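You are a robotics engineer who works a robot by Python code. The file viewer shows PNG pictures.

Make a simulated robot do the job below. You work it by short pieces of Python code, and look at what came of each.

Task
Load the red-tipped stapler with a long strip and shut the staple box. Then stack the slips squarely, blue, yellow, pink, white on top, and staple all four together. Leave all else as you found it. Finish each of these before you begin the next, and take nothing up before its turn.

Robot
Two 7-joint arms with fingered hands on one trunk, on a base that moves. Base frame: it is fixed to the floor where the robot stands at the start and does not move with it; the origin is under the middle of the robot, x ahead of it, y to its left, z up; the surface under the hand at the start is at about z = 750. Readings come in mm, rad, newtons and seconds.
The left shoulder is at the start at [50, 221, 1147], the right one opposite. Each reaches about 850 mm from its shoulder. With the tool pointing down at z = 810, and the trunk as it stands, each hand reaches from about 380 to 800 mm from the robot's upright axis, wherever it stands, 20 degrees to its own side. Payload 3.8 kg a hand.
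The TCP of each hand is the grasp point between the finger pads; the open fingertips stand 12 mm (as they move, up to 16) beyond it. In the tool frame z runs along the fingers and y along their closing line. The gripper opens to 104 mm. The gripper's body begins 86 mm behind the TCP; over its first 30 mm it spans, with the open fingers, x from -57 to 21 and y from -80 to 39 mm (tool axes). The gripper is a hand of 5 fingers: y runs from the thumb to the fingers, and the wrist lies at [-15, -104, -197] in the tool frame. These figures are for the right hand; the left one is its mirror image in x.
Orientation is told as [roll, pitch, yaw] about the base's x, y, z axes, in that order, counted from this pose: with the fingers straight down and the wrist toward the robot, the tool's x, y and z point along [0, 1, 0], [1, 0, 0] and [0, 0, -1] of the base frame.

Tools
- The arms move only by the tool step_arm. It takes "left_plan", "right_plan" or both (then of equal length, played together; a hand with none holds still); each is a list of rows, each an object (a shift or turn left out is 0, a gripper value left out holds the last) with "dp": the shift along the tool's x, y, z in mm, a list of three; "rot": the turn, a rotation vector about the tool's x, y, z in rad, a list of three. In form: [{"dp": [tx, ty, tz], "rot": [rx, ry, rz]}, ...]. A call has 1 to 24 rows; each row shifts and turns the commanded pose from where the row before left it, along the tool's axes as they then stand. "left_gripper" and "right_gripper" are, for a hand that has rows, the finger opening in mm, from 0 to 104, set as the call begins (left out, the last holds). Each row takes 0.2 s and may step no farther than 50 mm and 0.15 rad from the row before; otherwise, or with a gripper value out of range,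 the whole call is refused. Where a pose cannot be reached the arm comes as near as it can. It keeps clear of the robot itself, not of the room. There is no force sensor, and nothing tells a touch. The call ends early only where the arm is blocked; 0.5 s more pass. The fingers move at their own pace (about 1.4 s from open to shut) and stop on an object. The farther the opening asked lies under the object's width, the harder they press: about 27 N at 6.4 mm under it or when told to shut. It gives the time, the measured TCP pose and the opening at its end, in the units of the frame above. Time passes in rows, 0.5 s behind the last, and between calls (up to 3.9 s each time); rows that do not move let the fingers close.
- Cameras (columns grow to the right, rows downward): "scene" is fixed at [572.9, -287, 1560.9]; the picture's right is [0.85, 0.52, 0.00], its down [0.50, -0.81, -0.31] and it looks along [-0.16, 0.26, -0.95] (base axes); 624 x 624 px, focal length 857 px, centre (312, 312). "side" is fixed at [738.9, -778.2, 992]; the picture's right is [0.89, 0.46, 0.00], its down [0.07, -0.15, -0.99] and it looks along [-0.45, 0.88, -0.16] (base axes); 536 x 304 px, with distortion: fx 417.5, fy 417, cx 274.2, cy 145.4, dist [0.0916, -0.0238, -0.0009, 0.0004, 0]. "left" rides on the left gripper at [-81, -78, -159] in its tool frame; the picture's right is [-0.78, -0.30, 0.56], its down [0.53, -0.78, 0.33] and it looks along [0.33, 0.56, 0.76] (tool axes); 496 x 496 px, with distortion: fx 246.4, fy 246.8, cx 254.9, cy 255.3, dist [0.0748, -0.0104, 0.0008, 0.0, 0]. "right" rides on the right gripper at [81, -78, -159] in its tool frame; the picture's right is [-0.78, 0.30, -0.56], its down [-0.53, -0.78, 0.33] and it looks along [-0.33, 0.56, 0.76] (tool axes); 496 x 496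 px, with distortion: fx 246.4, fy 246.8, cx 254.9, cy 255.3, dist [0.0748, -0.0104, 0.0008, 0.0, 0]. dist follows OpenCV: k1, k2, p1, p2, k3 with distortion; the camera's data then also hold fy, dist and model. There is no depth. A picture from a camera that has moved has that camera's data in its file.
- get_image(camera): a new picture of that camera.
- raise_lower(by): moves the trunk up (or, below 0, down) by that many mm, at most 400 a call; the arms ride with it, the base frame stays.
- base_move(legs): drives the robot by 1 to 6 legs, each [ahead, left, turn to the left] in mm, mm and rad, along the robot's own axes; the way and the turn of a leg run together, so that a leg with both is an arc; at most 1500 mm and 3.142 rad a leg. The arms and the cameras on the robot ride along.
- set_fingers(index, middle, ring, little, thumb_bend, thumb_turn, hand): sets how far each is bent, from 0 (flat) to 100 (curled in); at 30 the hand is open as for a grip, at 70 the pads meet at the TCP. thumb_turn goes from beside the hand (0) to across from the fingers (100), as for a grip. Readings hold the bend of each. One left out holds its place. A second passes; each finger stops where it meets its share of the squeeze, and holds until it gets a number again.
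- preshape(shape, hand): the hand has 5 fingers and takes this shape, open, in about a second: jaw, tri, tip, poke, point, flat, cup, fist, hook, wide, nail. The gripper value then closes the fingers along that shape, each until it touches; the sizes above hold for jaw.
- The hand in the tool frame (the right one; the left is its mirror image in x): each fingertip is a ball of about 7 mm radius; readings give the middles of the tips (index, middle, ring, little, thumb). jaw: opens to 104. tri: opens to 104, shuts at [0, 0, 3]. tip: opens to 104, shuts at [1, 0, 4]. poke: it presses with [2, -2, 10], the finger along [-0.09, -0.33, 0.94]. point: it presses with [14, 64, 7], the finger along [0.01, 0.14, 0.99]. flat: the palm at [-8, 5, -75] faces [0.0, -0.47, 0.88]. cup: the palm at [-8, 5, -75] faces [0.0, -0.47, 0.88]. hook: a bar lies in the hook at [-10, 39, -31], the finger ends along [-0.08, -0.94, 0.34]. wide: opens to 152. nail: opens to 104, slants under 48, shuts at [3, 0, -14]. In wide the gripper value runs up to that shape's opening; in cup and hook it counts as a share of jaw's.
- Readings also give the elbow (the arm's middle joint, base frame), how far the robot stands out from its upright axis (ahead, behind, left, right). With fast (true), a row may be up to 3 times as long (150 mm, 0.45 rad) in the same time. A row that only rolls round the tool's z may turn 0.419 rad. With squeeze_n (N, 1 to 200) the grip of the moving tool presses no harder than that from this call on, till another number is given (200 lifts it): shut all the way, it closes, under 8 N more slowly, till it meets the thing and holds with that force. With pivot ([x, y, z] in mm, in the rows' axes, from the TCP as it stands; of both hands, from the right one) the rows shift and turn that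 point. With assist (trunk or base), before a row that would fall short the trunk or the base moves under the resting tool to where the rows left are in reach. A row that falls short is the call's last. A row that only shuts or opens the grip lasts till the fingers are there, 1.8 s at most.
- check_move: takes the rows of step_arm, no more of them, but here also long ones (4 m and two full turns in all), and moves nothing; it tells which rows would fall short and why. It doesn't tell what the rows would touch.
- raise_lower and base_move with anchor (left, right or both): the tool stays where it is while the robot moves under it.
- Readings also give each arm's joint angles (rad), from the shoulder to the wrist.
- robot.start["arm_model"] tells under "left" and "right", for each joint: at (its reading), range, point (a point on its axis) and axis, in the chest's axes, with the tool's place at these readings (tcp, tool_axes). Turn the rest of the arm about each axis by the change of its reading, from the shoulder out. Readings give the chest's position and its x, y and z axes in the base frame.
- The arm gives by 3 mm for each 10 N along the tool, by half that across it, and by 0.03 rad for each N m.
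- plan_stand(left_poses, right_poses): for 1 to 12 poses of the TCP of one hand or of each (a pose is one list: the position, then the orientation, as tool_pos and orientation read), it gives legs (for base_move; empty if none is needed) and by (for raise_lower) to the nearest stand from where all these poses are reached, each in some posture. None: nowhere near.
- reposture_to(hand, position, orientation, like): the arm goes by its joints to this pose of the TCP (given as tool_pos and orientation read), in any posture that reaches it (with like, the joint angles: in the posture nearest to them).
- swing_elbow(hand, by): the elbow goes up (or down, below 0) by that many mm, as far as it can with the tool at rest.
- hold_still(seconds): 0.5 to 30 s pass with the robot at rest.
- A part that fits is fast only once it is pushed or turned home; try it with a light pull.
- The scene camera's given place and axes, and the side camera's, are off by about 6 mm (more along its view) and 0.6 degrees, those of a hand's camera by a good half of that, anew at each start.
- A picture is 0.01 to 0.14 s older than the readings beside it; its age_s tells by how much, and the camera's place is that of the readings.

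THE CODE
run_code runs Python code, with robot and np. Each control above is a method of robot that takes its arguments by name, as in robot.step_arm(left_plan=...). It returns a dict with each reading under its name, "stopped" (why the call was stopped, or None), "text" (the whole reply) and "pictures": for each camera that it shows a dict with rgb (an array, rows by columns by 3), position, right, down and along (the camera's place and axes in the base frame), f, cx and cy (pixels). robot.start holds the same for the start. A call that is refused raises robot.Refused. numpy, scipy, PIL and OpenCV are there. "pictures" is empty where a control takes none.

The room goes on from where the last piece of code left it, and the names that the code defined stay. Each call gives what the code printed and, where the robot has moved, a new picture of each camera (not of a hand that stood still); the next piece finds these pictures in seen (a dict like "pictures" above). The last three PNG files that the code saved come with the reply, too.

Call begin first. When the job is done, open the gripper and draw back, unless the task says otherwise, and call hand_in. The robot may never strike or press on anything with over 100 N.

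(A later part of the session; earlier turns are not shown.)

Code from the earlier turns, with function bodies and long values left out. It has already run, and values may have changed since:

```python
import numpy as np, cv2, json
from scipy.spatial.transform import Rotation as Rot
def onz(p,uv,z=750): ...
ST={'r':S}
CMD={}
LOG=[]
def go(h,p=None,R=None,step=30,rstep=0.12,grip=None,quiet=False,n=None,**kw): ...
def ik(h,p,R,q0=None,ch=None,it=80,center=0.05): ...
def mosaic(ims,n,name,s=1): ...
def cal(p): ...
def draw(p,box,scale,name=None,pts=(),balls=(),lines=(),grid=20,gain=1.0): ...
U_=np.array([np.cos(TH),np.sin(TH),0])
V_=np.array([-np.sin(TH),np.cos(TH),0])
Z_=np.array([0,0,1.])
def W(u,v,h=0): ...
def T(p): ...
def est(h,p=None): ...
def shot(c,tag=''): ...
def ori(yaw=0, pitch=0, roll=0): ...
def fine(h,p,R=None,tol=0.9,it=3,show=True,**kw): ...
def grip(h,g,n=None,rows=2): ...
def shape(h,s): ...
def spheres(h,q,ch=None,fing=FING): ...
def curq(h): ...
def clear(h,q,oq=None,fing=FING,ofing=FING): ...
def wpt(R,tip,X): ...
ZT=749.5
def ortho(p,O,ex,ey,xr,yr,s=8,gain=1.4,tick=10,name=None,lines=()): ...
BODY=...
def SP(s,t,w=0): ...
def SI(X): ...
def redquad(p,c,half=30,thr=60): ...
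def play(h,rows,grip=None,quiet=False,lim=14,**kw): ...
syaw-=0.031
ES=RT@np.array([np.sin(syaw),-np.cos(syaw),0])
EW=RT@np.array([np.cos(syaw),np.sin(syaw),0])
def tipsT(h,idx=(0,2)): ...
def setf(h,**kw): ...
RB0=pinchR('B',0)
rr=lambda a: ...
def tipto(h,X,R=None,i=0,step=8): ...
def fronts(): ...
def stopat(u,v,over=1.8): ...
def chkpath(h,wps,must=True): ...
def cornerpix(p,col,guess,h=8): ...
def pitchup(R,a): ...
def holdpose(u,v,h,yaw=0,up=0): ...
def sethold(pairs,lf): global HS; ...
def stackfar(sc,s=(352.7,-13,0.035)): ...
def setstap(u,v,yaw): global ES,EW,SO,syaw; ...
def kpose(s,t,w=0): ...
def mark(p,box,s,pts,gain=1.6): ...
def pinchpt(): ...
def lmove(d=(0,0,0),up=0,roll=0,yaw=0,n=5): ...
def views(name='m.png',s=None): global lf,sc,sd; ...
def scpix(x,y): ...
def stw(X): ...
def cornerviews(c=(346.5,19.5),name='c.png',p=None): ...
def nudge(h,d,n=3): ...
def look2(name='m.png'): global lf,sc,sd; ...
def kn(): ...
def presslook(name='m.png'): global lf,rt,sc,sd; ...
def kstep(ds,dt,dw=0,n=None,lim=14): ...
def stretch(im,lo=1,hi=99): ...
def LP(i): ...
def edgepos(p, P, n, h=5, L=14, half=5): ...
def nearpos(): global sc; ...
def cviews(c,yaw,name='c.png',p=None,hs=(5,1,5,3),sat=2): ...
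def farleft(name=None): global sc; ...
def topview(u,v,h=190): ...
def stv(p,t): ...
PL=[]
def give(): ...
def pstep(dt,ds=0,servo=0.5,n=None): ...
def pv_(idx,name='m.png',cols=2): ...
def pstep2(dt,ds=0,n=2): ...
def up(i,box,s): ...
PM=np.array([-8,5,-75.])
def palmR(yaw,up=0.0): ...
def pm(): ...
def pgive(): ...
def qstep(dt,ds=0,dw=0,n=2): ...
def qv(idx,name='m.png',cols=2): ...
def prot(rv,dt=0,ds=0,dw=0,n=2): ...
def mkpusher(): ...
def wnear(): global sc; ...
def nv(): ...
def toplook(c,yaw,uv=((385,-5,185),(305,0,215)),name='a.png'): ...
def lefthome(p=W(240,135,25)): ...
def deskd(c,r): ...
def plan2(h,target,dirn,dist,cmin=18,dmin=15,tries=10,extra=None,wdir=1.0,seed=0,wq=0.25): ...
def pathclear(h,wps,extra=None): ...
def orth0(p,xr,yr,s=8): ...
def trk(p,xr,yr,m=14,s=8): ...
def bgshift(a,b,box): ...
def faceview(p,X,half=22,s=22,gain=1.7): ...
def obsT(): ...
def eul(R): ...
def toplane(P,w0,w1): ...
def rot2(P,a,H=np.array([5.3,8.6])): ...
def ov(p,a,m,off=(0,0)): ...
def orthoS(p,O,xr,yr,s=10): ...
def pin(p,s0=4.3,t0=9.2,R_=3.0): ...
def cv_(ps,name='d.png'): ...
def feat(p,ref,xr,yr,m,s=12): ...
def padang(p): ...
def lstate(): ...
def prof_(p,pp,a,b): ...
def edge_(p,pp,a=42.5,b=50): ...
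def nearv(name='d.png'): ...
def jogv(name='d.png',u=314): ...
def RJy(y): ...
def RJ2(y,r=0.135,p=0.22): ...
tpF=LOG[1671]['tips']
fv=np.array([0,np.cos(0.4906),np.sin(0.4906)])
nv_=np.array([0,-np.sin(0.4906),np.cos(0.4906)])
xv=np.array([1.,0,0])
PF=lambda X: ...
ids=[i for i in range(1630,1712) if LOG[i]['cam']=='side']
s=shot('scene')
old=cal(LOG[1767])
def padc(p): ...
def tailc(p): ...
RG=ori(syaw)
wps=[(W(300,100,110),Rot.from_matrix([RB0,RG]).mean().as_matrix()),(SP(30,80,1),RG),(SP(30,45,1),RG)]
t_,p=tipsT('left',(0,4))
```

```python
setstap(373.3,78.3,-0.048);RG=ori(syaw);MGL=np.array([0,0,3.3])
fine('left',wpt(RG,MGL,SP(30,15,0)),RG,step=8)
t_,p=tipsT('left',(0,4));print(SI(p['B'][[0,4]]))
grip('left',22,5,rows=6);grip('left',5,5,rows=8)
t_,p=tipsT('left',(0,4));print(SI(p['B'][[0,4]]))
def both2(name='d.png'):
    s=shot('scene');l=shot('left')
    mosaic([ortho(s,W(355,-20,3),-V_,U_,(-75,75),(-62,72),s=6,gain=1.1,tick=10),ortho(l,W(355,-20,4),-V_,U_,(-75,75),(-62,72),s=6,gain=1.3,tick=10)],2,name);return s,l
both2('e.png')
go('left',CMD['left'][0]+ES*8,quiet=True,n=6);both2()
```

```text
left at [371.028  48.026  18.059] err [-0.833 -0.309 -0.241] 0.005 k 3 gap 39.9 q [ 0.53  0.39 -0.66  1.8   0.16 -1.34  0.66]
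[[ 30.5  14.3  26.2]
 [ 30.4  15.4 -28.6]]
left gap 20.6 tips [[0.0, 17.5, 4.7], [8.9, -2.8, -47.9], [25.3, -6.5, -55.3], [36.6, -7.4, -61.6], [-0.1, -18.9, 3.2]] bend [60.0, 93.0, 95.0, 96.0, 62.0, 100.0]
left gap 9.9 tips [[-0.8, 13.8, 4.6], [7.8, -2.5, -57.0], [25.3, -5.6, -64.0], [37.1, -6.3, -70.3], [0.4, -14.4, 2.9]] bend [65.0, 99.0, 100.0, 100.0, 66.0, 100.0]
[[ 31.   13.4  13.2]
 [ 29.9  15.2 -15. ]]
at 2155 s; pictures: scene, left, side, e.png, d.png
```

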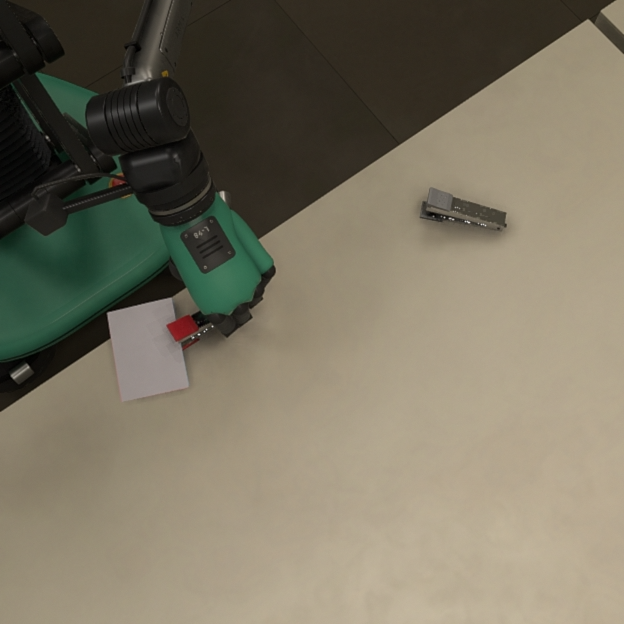

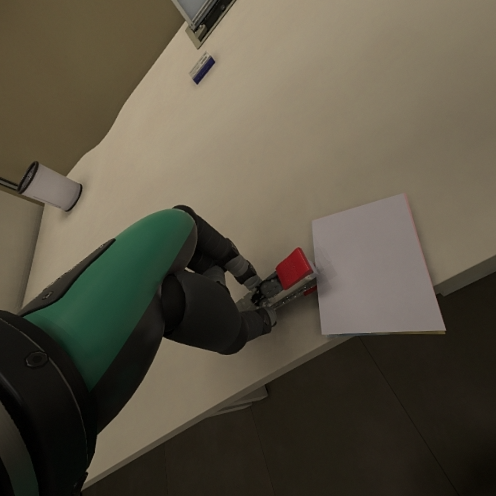

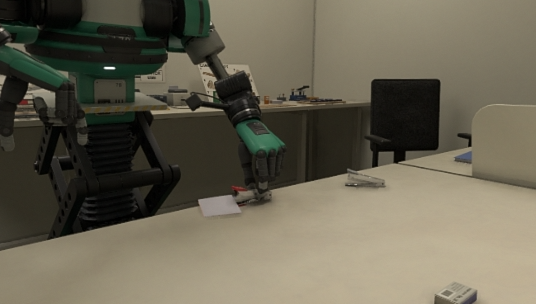

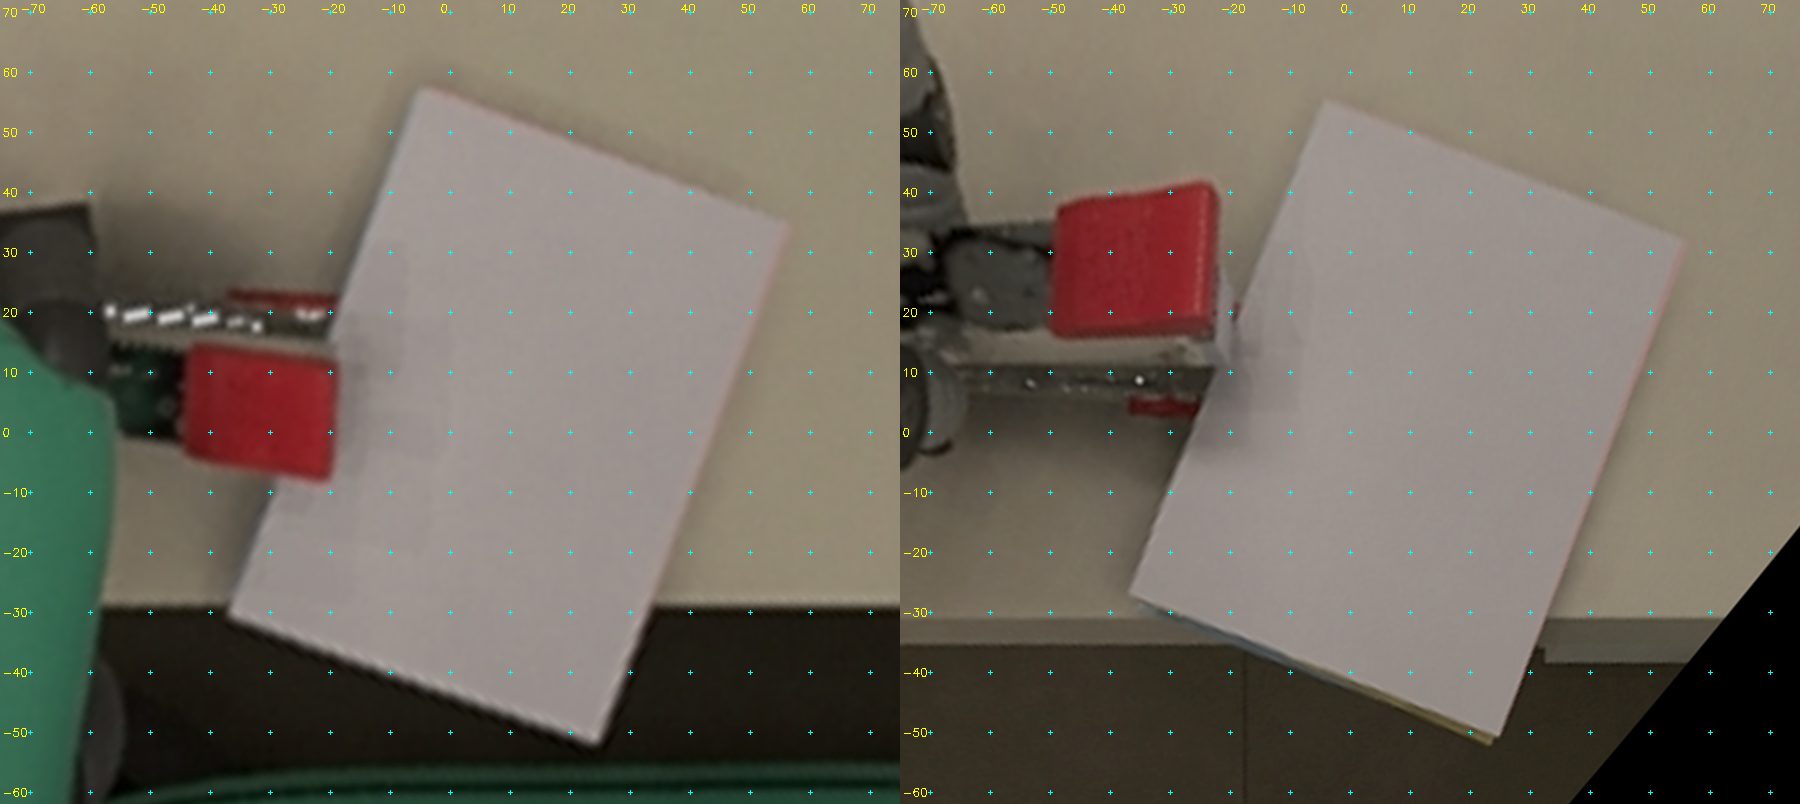

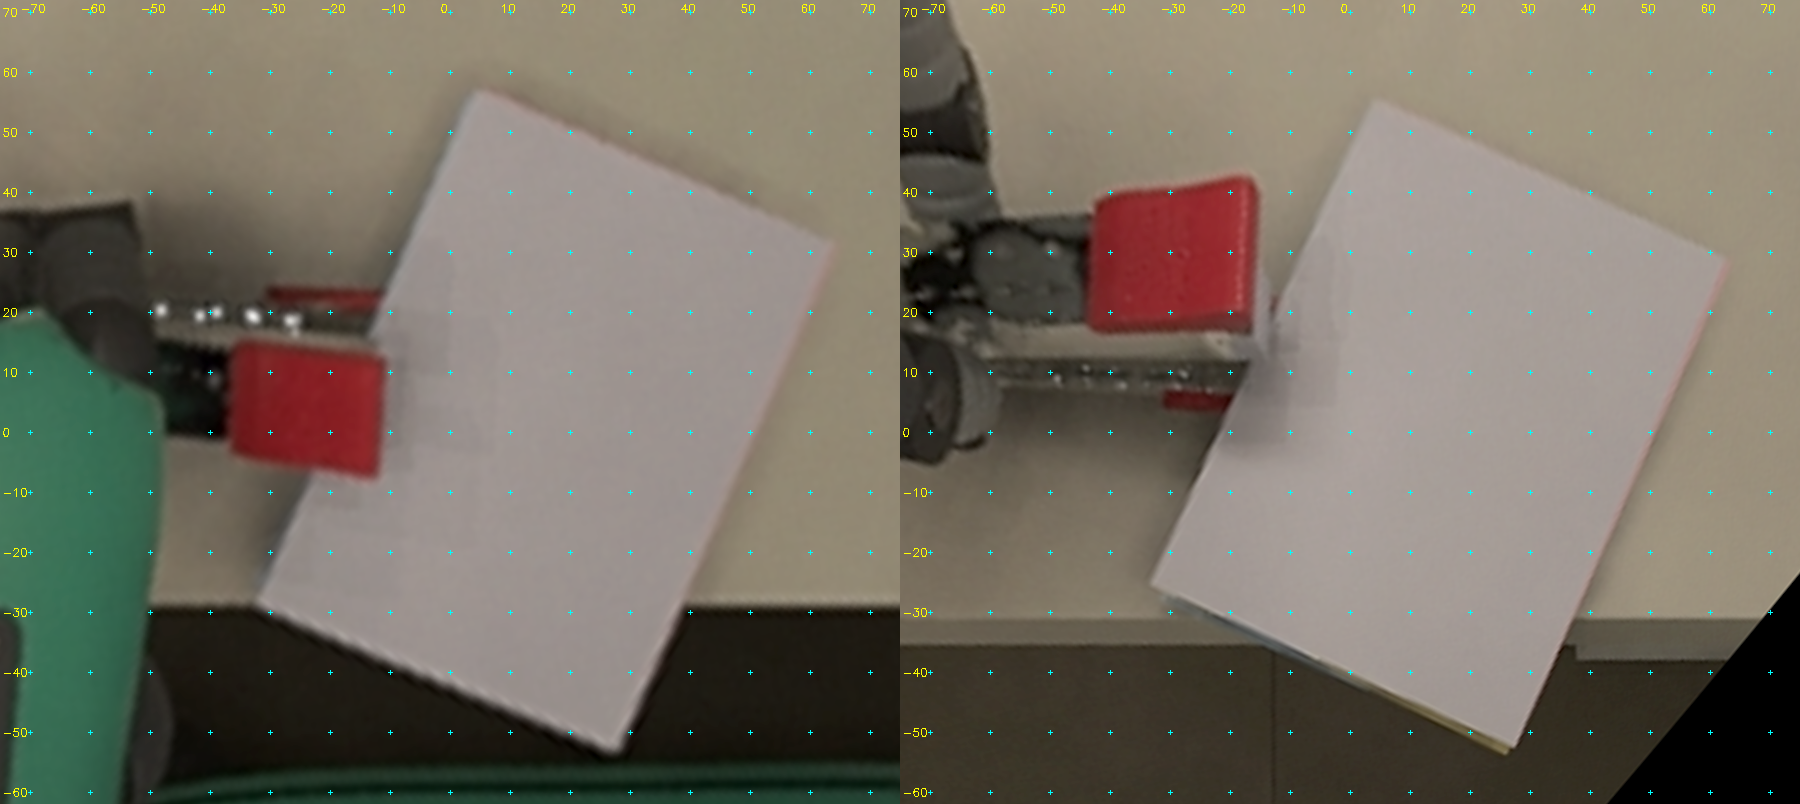

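```python
for i in list(range(1343,1371))+list(range(1482,1504)):
    p=LOG[i]
    if p['cam']=='right':
        t,R=est('right',p);B=t+p['tips']@R.T;print(i,T(p['cmd'][0]).round(1),eul(p['cmd'][1]),'idx',T(B[0]).round(1),'h',(B[:,2]-ZT).round(1),p['tips'][0],p['tips'][4])
ims=[]
for i in(1345,1353,1360,1365,1370,1480,1490,1494,1498,1506):
    im=ortho(cal(LOG[i]),W(355,-20,3),-V_,U_,(-75,75),(-72,72),s=2.6,gain=1.1,tick=20);cv2.putText(im,str(i),(5,40),0,0.7,(255,255,0),2);ims.append(im)
mosaic(ims,5,'d.png')
```

```text
1347 [301.5 -35.4  34.4] [ 0.  0. -0.] idx [376.2 -26.3  40.3] h [40.3 50.7 50.7 67.5 81.7] [ 8.4 74.5 -5.6] [ 39.7  57.3 -47.1]
1348 [301.5 -35.4  34.4] [ 0.  0. -0.] idx [376.2 -26.3  40.3] h [40.3 50.7 50.7 67.5 81.7] [ 8.4 74.5 -5.6] [ 39.7  57.3 -47.1]
1349 [301.5 -35.4   6.4] [ 0.  0. -0.] idx [376.1 -28.9  13. ] h [13.  23.5 23.5 40.2 54.5] [ 8.4 74.5 -5.6] [ 39.7  57.3 -47.1]
1350 [301.5 -35.4   6.4] [ 0.  0. -0.] idx [376.1 -26.7  12.6] h [12.6 23.  23.  39.7 54. ] [ 8.4 74.5 -5.6] [ 39.7  57.3 -47.1]
1351 [301.5 -35.4   6.4] [ 0.  0. -0.] idx [376.1 -26.7  12.6] h [12.6 23.  23.  39.7 54. ] [ 8.4 74.5 -5.6] [ 39.7  57.3 -47.1]
1352 [301.5 -35.4   6.4] [ 0.  0. -0.] idx [376.1 -26.7  12.6] h [12.6 23.  23.  39.7 54. ] [ 8.4 74.5 -5.6] [ 39.7  57.3 -47.1]
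1356 [301.5 -35.4   6.4] [ 0.  0. -0.] idx [376.1 -26.7  12.6] h [12.6 23.  23.  39.7 54. ] [ 8.4 74.5 -5.6] [ 39.7  57.3 -47.1]
1357 [301.5 -33.4   2. ] [ 0.  0. -0.] idx [376.3 -24.9   8. ] h [ 8.  18.5 18.5 35.2 49.5] [ 8.4 74.5 -5.6] [ 39.7  57.3 -47.1]
1358 [301.5 -33.4   2. ] [ 0.  0. -0.] idx [376.3 -24.9   8. ] h [ 8.  18.5 18.5 35.2 49.5] [ 8.4 74.5 -5.6] [ 39.7  57.3 -47.1]
1359 [301.5 -29.    2. ] [ 0.  0. -0.] idx [378.2 -19.9  10.1] h [10.1 20.6 20.6 37.3 51.6] [ 8.4 74.5 -5.6] [ 39.7  57.3 -47.1]
1363 [301.5 -29.   -0.7] [ 0.  0. -0.] idx [378.3 -21.5   6.2] h [ 6.2 16.  16.  32.6 46.9] [ 6.4 74.9 -6.3] [ 39.7  57.3 -47.1]
1364 [301.5 -27.5  -0.7] [ 0.  0. -0.] idx [378.9 -19.1   5.7] h [ 5.7 15.6 15.6 32.2 46.6] [ 6.9 77.  -6.1] [ 39.7  57.3 -47.1]
1368 [301.5 -31.5   0.1] [ 0.  0. -0.] idx [377.  -21.9   7.1] h [ 7.1 17.9 17.9 34.6 49. ] [ 7.9 75.5 -5.2] [ 39.7  57.3 -47.1]
1369 [301.5 -36.5   6.1] [ 0.  0. -0.] idx [375.9 -27.9  12.4] h [12.4 23.5 23.5 40.2 54.5] [ 7.6 73.7 -5. ] [ 39.7  57.3 -47.1]
1482 [286.2 -49.9  15. ] [ 0.   0.  -0.1] idx [358.9 -49.   19.2] h [19.2 37.6 30.9 48.  62.6] [ 7.5 73.4 -4. ] [ 41.5  56.7 -47.4]
1483 [286.2 -49.9  15. ] [ 0.   0.  -0.1] idx [360.6 -50.5  19.9] h [19.9 38.2 31.5 48.5 63.4] [ 7.5 73.4 -4. ] [ 41.5  56.7 -47.4]
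1484 [286.2 -49.9  15. ] [ 0.   0.  -0.1] idx [359.9 -50.2  17.8] h [17.8 36.1 29.5 46.6 61.2] [ 7.5 73.4 -4. ] [ 41.5  56.7 -47.4]
1485 [286.2 -49.9  15. ] [ 0.   0.  -0.1] idx [359.9 -50.2  17.8] h [17.8 36.1 29.5 46.6 61.2] [ 7.5 73.4 -4. ] [ 41.5  56.7 -47.4]
1486 [288.2 -49.1   4.5] [ 0.   0.  -0.1] idx [361.6 -47.7   6.3] h [ 6.3 24.7 18.1 35.1 49.7] [ 8.3 74.1 -4. ] [ 41.5  56.7 -47.4]
1487 [288.2 -49.1   4.5] [ 0.   0.  -0.1] idx [363.4 -48.2   9.1] h [ 9.1 27.4 20.7 37.7 52.5] [ 8.3 74.1 -4. ] [ 41.5  56.7 -47.4]
1488 [288.2 -49.1   4.5] [ 0.   0.  -0.1] idx [363.4 -48.2   9.1] h [ 9.1 27.4 20.7 37.7 52.5] [ 8.3 74.1 -4. ] [ 41.5  56.7 -47.4]
1489 [288.2 -49.1   4.5] [ 0.   0.  -0.1] idx [363.4 -48.2   9.1] h [ 9.1 27.4 20.7 37.7 52.5] [ 8.3 74.1 -4. ] [ 41.5  56.7 -47.4]
1491 [288.2 -45.1   2.9] [ 0.   0.  -0.1] idx [363.5 -44.8   7.6] h [ 7.6 25.9 19.2 36.3 51. ] [ 8.3 74.1 -4. ] [ 41.5  56.7 -47.4]
1493 [288.6 -41.1   2.5] [ 0.   0.  -0.1] idx [363.2 -40.9   8.2] h [ 8.2 26.5 19.9 36.9 51.6] [ 8.3 74.1 -4. ] [ 41.5  56.7 -47.4]
1495 [288.9 -38.5   1.5] [ 0.   0.  -0.1] idx [363.4 -37.5   7.2] h [ 7.2 25.5 18.9 36.  50.6] [ 8.3 74.1 -4. ] [ 41.5  56.7 -47.4]
1497 [289.2 -35.9   1.1] [ 0.   0.  -0.1] idx [363.5 -35.7   6.9] h [ 6.9 25.3 18.6 35.6 50.3] [ 8.3 74.1 -4. ] [ 41.5  56.7 -47.4]
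1499 [289.5 -33.3   1. ] [ 0.   0.  -0.1] idx [363.4 -32.8   7.1] h [ 7.1 24.9 18.2 35.1 49.9] [ 7.8 74.  -4.6] [ 41.5  56.7 -47.4]
1502 [289.5 -37.3   2. ] [ 0.   0.  -0.1] idx [364.2 -35.6   7.5] h [ 7.5 25.9 19.2 36.2 51. ] [ 8.4 73.7 -3.9] [ 41.5  56.7 -47.4]
1503 [289.5 -42.3   8. ] [ 0.   0.  -0.1] idx [364.1 -41.2  13.4] h [13.4 31.8 25.1 42.1 57. ] [ 8.4 73.7 -3.9] [ 41.5  56.7 -47.4]
at 2155 s; pictures: d.png
```

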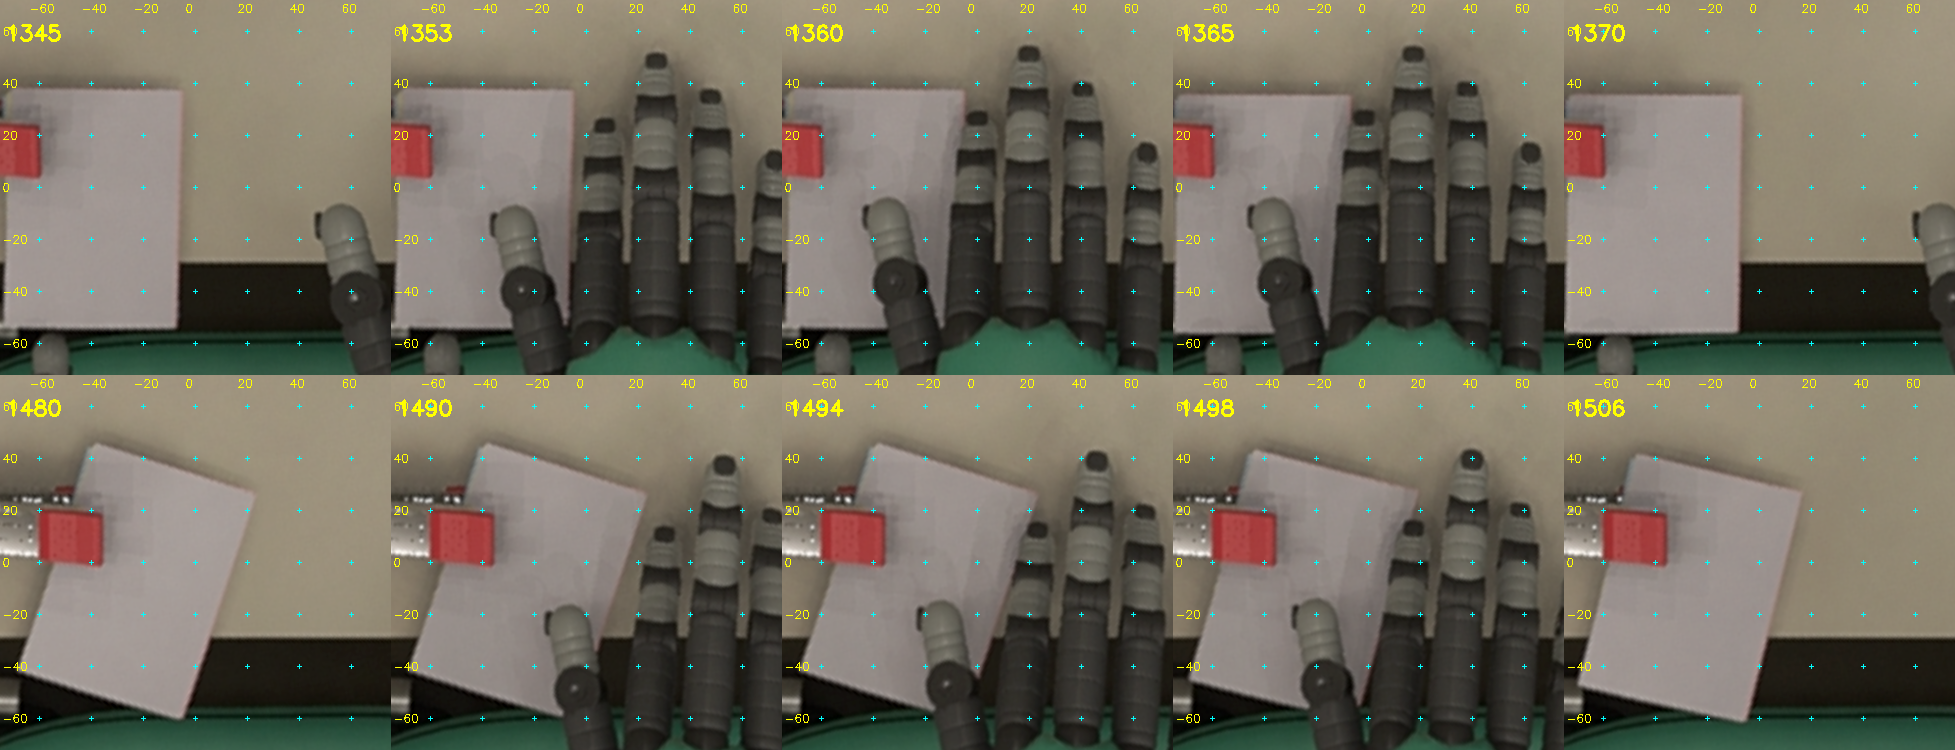

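```python
play('right',[{'dp':[0,0,0]}],quiet=True,squeeze_n=30);shape('right','flat');tp=setf('right',index=19,middle=3,ring=8,little=5);print(tp)
RN=ori(-0.2)
def flatF(tp):
    M=np.array([[12,30,-78],[-9,32,-76],[-28,26,-77],[-47,17,-80],[14,-35,-100.]]);out=[]
    for m,t in zip(M,tp):
        for s_ in np.linspace(0,1,6): out.append(list(m+(t-m)*s_)+[10.5-3.5*s_])
    return np.array(out)
def chk2(h,wps,fing):
    p0,Ra=CMD[h];q=curq(h)
    for p1,Rb in wps:
        rv=Rot.from_matrix(Ra.T@Rb).as_rotvec();n=max(2,int(max(np.linalg.norm(p1-p0)/20,np.linalg.norm(rv)/0.1)));res=[]
        for s_ in np.linspace(0,1,n+1)[1:]:
            q,e,er,mg=ik(h,p0+(p1-p0)*s_,Ra@Rot.from_rotvec(rv*s_).as_matrix(),q,it=20,center=0.01);c,r,_,_=spheres(h,q,fing=fing)
            res.append((e,mg,clear(h,q,fing=fing)[0],deskd(c,r).min()))
        res=np.array(res);print(' leg ikerr %.1f margin %.2f other %.0f desk %.0f'%(res[:,0].max(),*res[:,1:].min(0)),q.round(2));p0,Ra=p1,Rb
wps=[(wpt(RN,tp[0],W(365,-200,100)),RN),(wpt(RN,tp[0],W(363,-100,35)),RN),(wpt(RN,tp[0],W(363,-88,14)),RN)]
chk2('right',wps,flatF(tp));chkpath('right',wps)
for p_,R_ in wps: go('right',p_,R_,quiet=True,step=20)
t_,p=tipto('right',W(364,-83,9),RN,step=4);print(t_,(p['B'][:,2]-ZT).round());both2()
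```

```text
[[  8.   75.   -6.3]
 [-10.7 101.4 -16.4]
 [-31.1  89.  -15.2]
 [-54.5  72.5 -32.9]
 [ 39.5  56.2 -46. ]]
 leg ikerr 0.0 margin 0.22 other 63 desk 93 [ 0.96  0.92 -1.15  2.25  0.47 -1.57  1.39]
 leg ikerr 0.0 margin 0.30 other 2 desk 28 [ 0.87  0.55 -1.26  2.01  0.22 -1.63  1.45]
 leg ikerr 0.0 margin 0.39 other 1 desk 7 [ 0.82  0.5  -1.26  1.95  0.15 -1.6   1.44]
9 every row is in reach
[364.3 -82.9  10.1] [10. 21. 20. 38. 51.]
at 2166 s; pictures: scene, right, side, d.png
```

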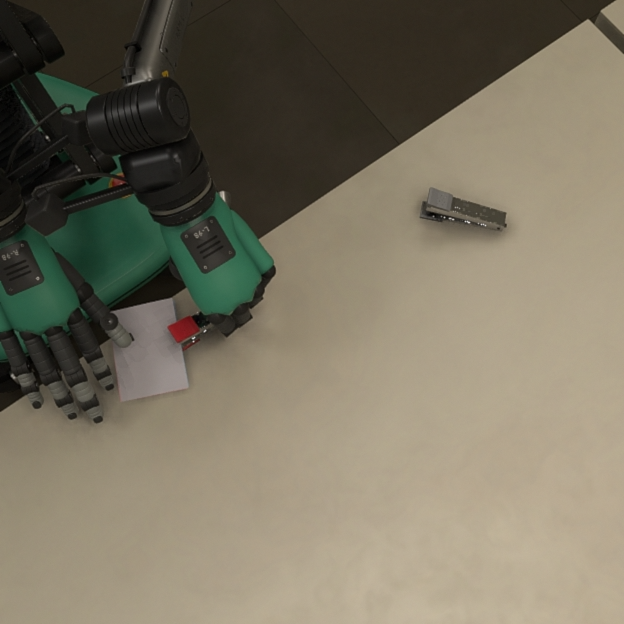

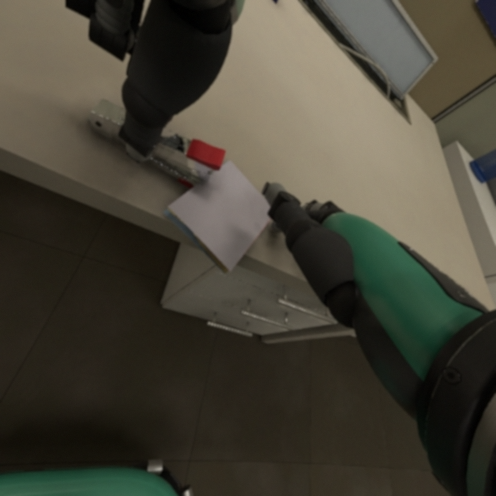

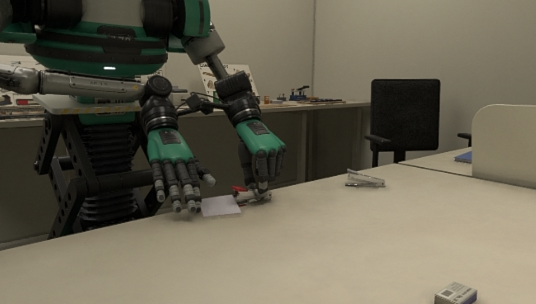

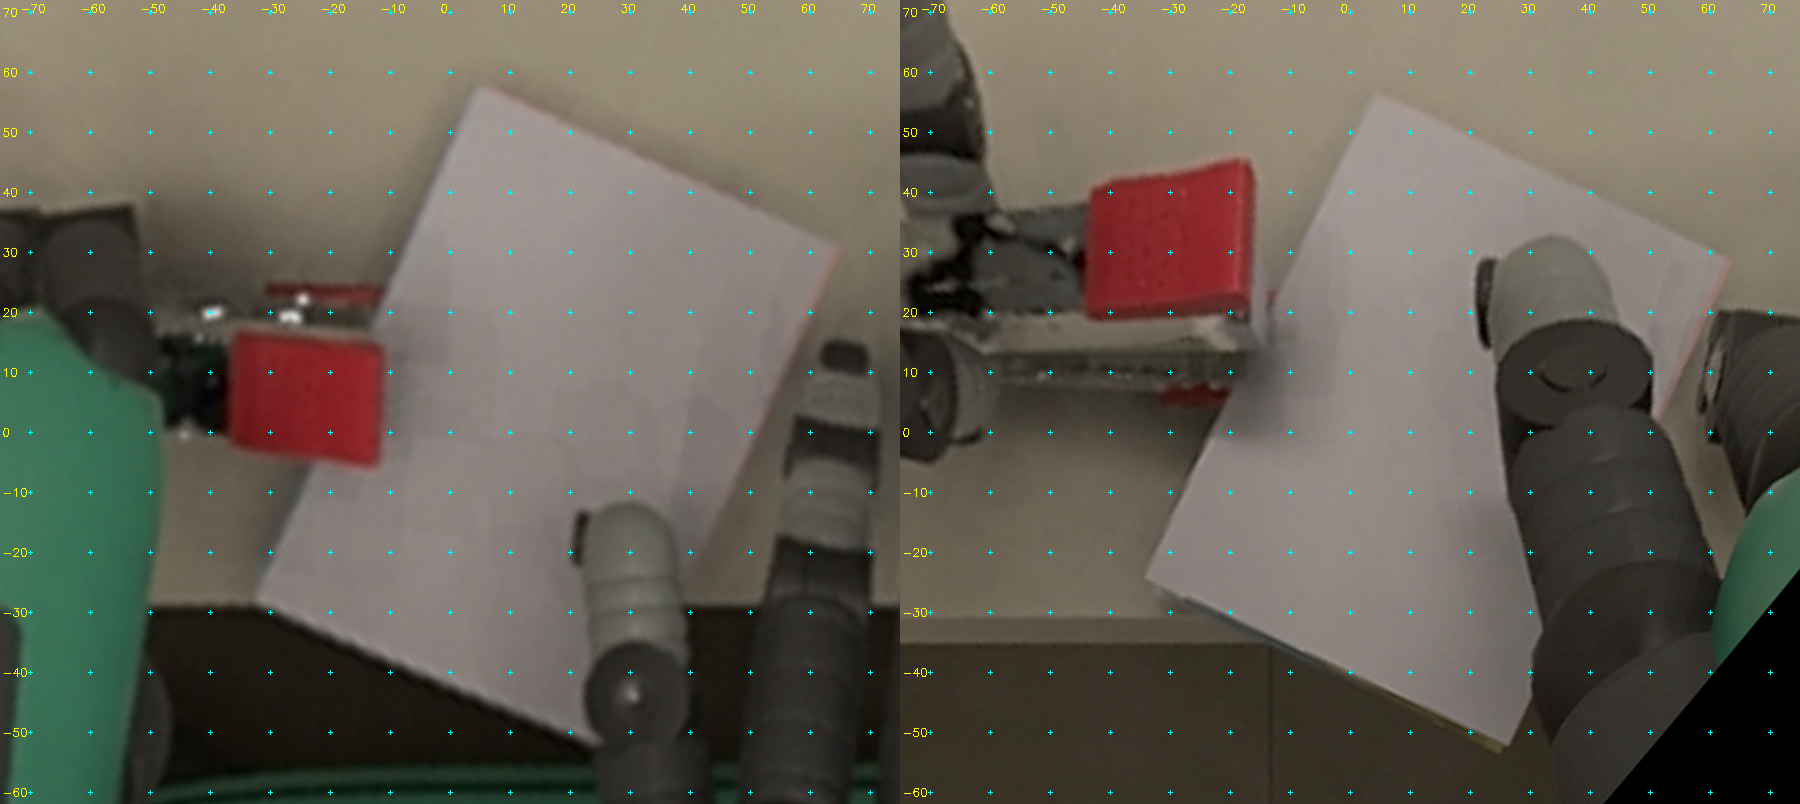

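```python
RN=ori(0.2);tp=np.array(ST['r']['right_fingertips']);p0,Ra=CMD['right'];b=p0+Ra@tp[0]
wps=[(wpt(RN,tp[0],b+Z_*2),RN)];chk2('right',wps,flatF(tp));chkpath('right',wps)
go('right',*wps[0],quiet=True,n=8)
print('clear now',clear('right',curq('right'),fing=flatF(tp))[0])
t_,p=tipto('right',W(365,-81,8),RN,step=4);print(t_,(p['B'][:,2]-ZT).round())
for k in range(3):
    t_=nudge('right',(0,0,-1.2),n=2)
    if t_[2]<6.3: break
pl_,Rl=CMD['left'];q=ik('left',pl_+ES*22,Rl,it=20,center=0.01)[0];print('clear after push',clear('left',q,ofing=flatF(tp))[0]);both2()
```

```text
leg ikerr 0.0 margin 0.49 other 16 desk 3 [ 1.05  0.75 -1.47  2.03  0.37 -1.2   1.25]
2 every row is in reach
clear now 46.15548555916135
[366.2 -83.4   8.1] [ 8. 19. 18. 36. 49.]
right tip [364.4 -82.8   7.8] [ 8.5 74.6 -5.1]
right tip [366.5 -82.1   7.7] [ 8.5 74.6 -5.1]
right tip [365.7 -81.1   5.5] [ 8.6 75.4 -5.6]
clear after push 33.114637425062185
at 2173 s; pictures: scene, right, side, d.png
```

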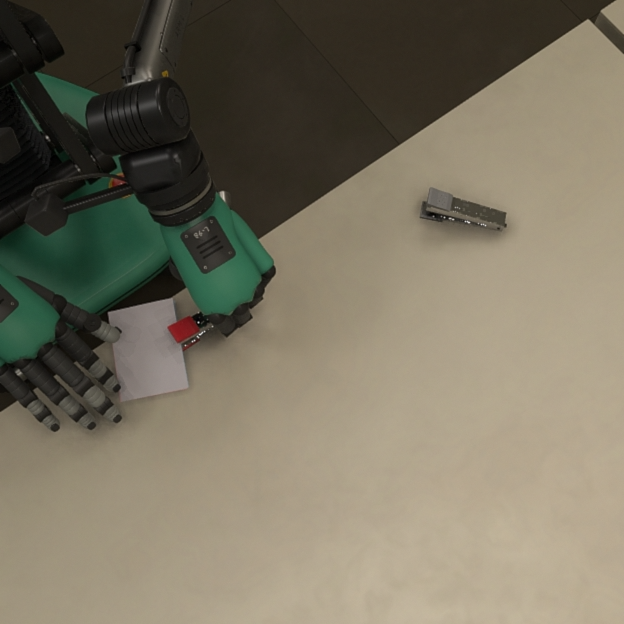

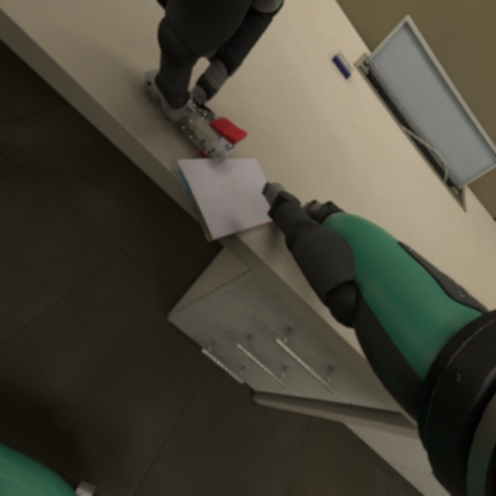

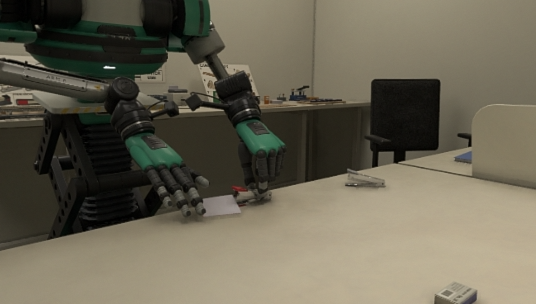

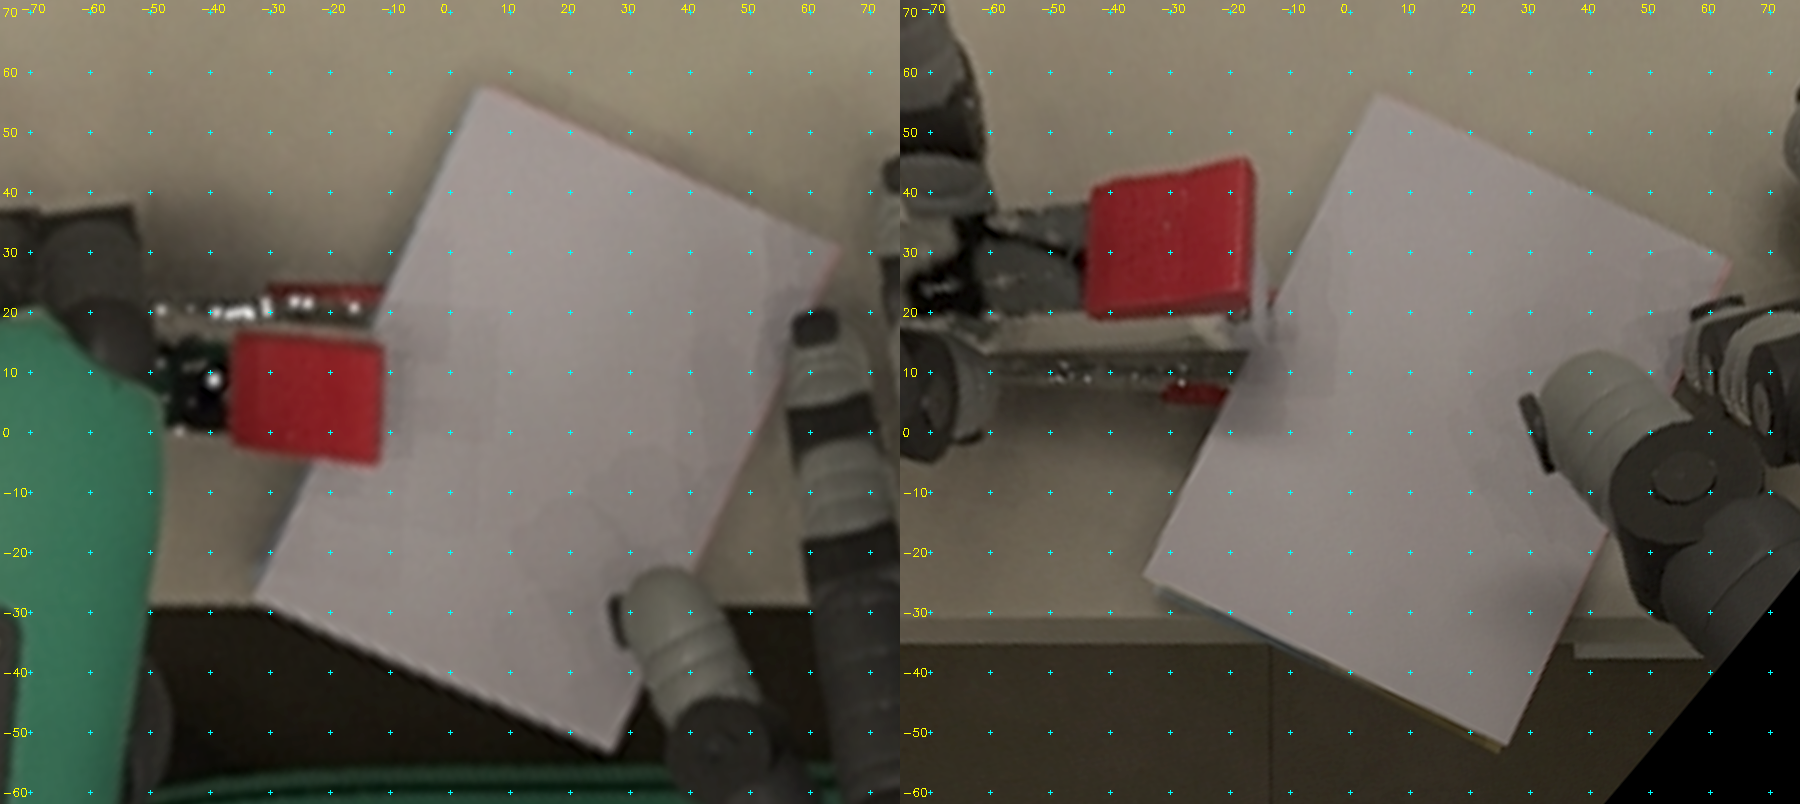

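```python
ims=[]
for k in range(3):
    go('left',CMD['left'][0]+ES*5-EW*(0.8 if k==0 else 0),quiet=True,n=5)
    s=shot('scene');ims.append(ortho(s,W(355,-30,3),-V_,U_,(-55,65),(-62,68),s=5,gain=1.1,tick=10))
mosaic(ims,3,'e.png');both2()
```

```text
at 2178 s; pictures: scene, left, side, e.png, d.png
```

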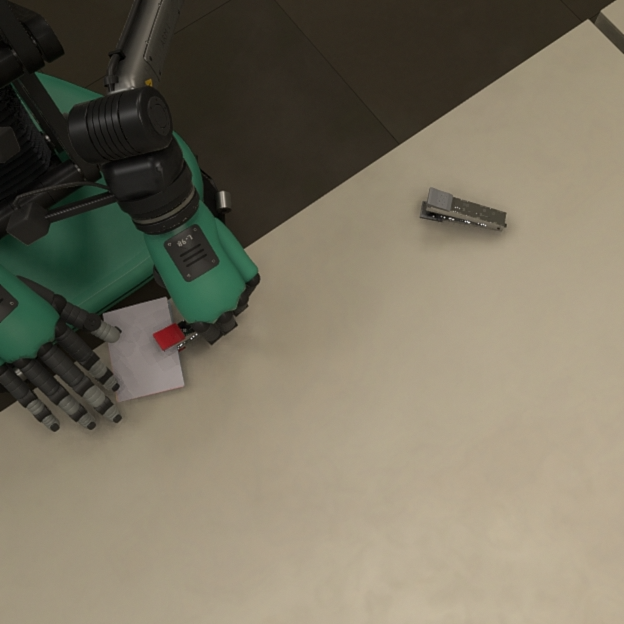

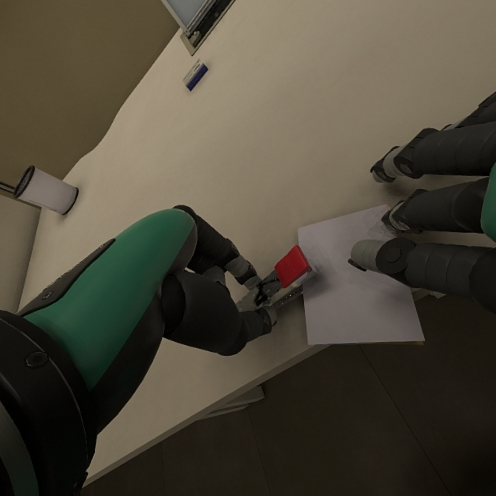

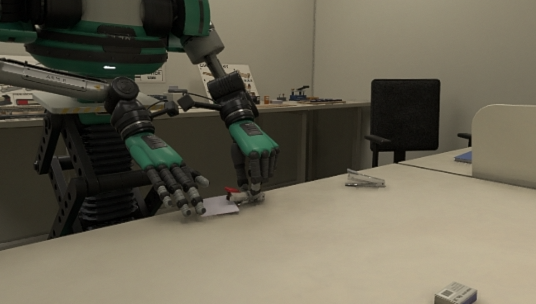

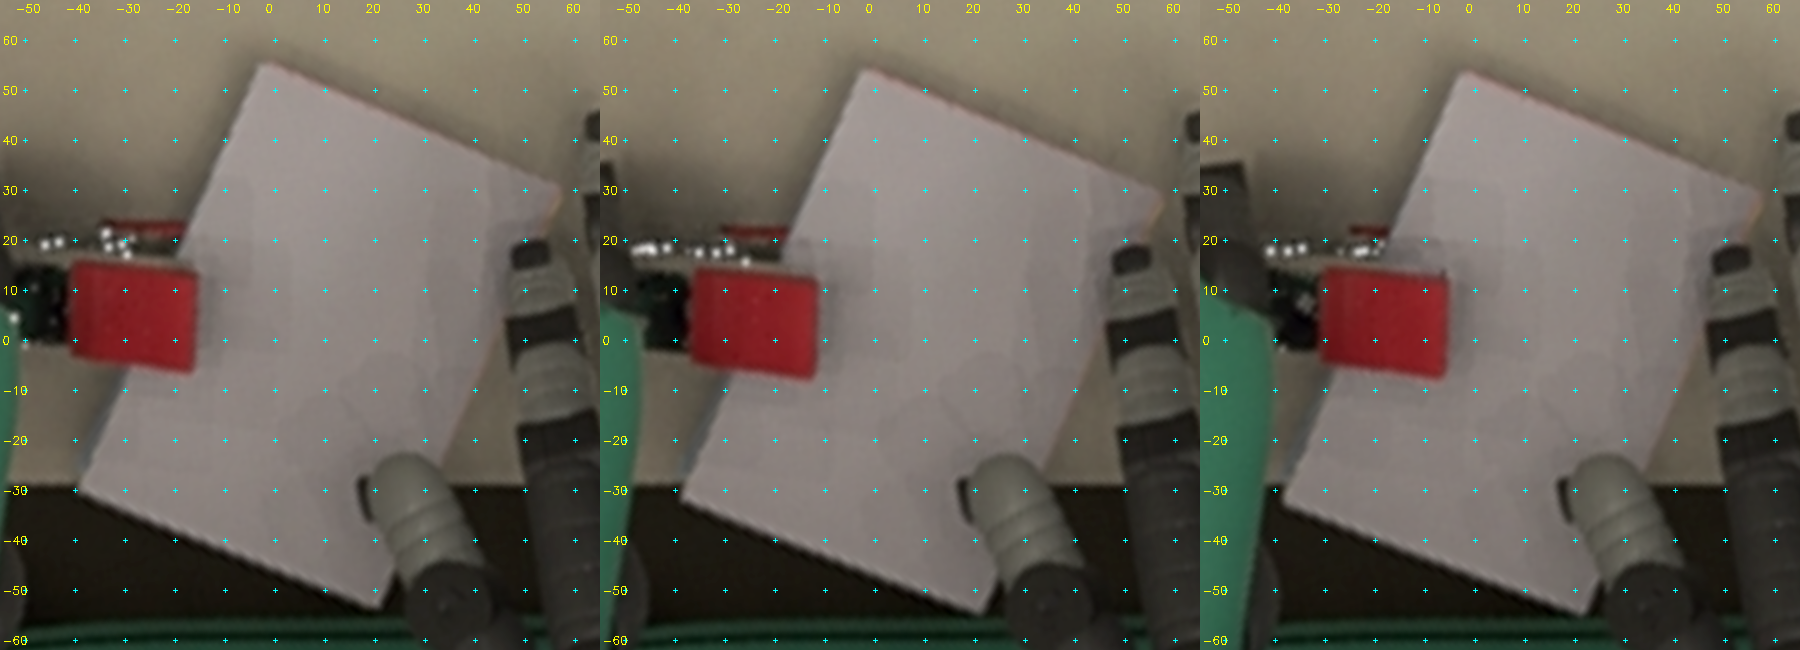

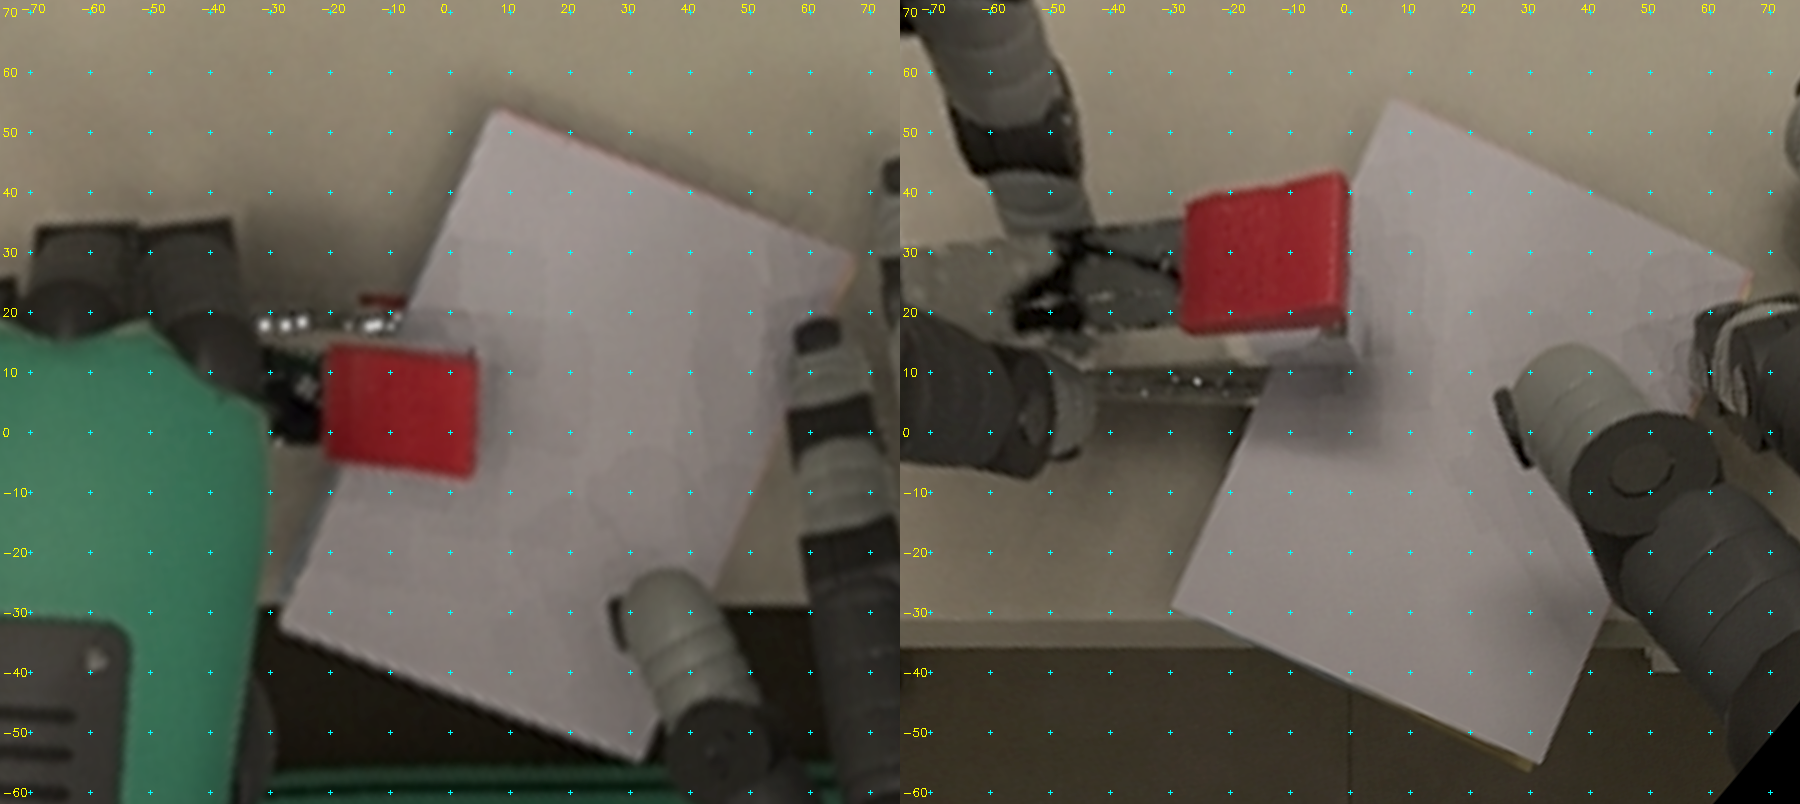

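```python
go('left',CMD['left'][0]+ES*3,quiet=True,n=4)
grip('left',24,5,rows=5);grip('left',40,12,rows=5)
go('left',CMD['left'][0]+Z_*40+V_*10,quiet=True,step=10)
nudge('right',(0,0,1.5),n=2);nudge('right',(-1,-4,4),n=3)
go('right',CMD['right'][0]+Z_*40-V_*30,quiet=True,step=12)
s,l=both2()
mosaic([stv(s,15)],1,'e.png');print(padc(s))
```

```text
left gap 21.3 tips [[0.0, 20.4, 4.8], [9.2, -4.4, -47.5], [25.3, -5.7, -56.4], [37.4, -7.9, -62.2], [-0.4, -19.4, 2.7]] bend [59.0, 93.0, 95.0, 96.0, 61.0, 100.0]
left gap 35.1 tips [[0.0, 27.5, 5.0], [9.2, -4.4, -47.5], [25.3, -5.7, -56.4], [37.4, -7.9, -62.2], [-0.2, -28.8, 2.2]] bend [54.0, 93.0, 95.0, 96.0, 56.0, 100.0]
right tip [365.8 -81.9   6.6] [ 8.1 76.  -5.5]
right tip [364.6 -86.5  12.1] [ 7.6 74.2 -5.7]
[369.93   -9.745  32.   ]
at 2191 s; pictures: scene, right, left, side, d.png, e.png
```

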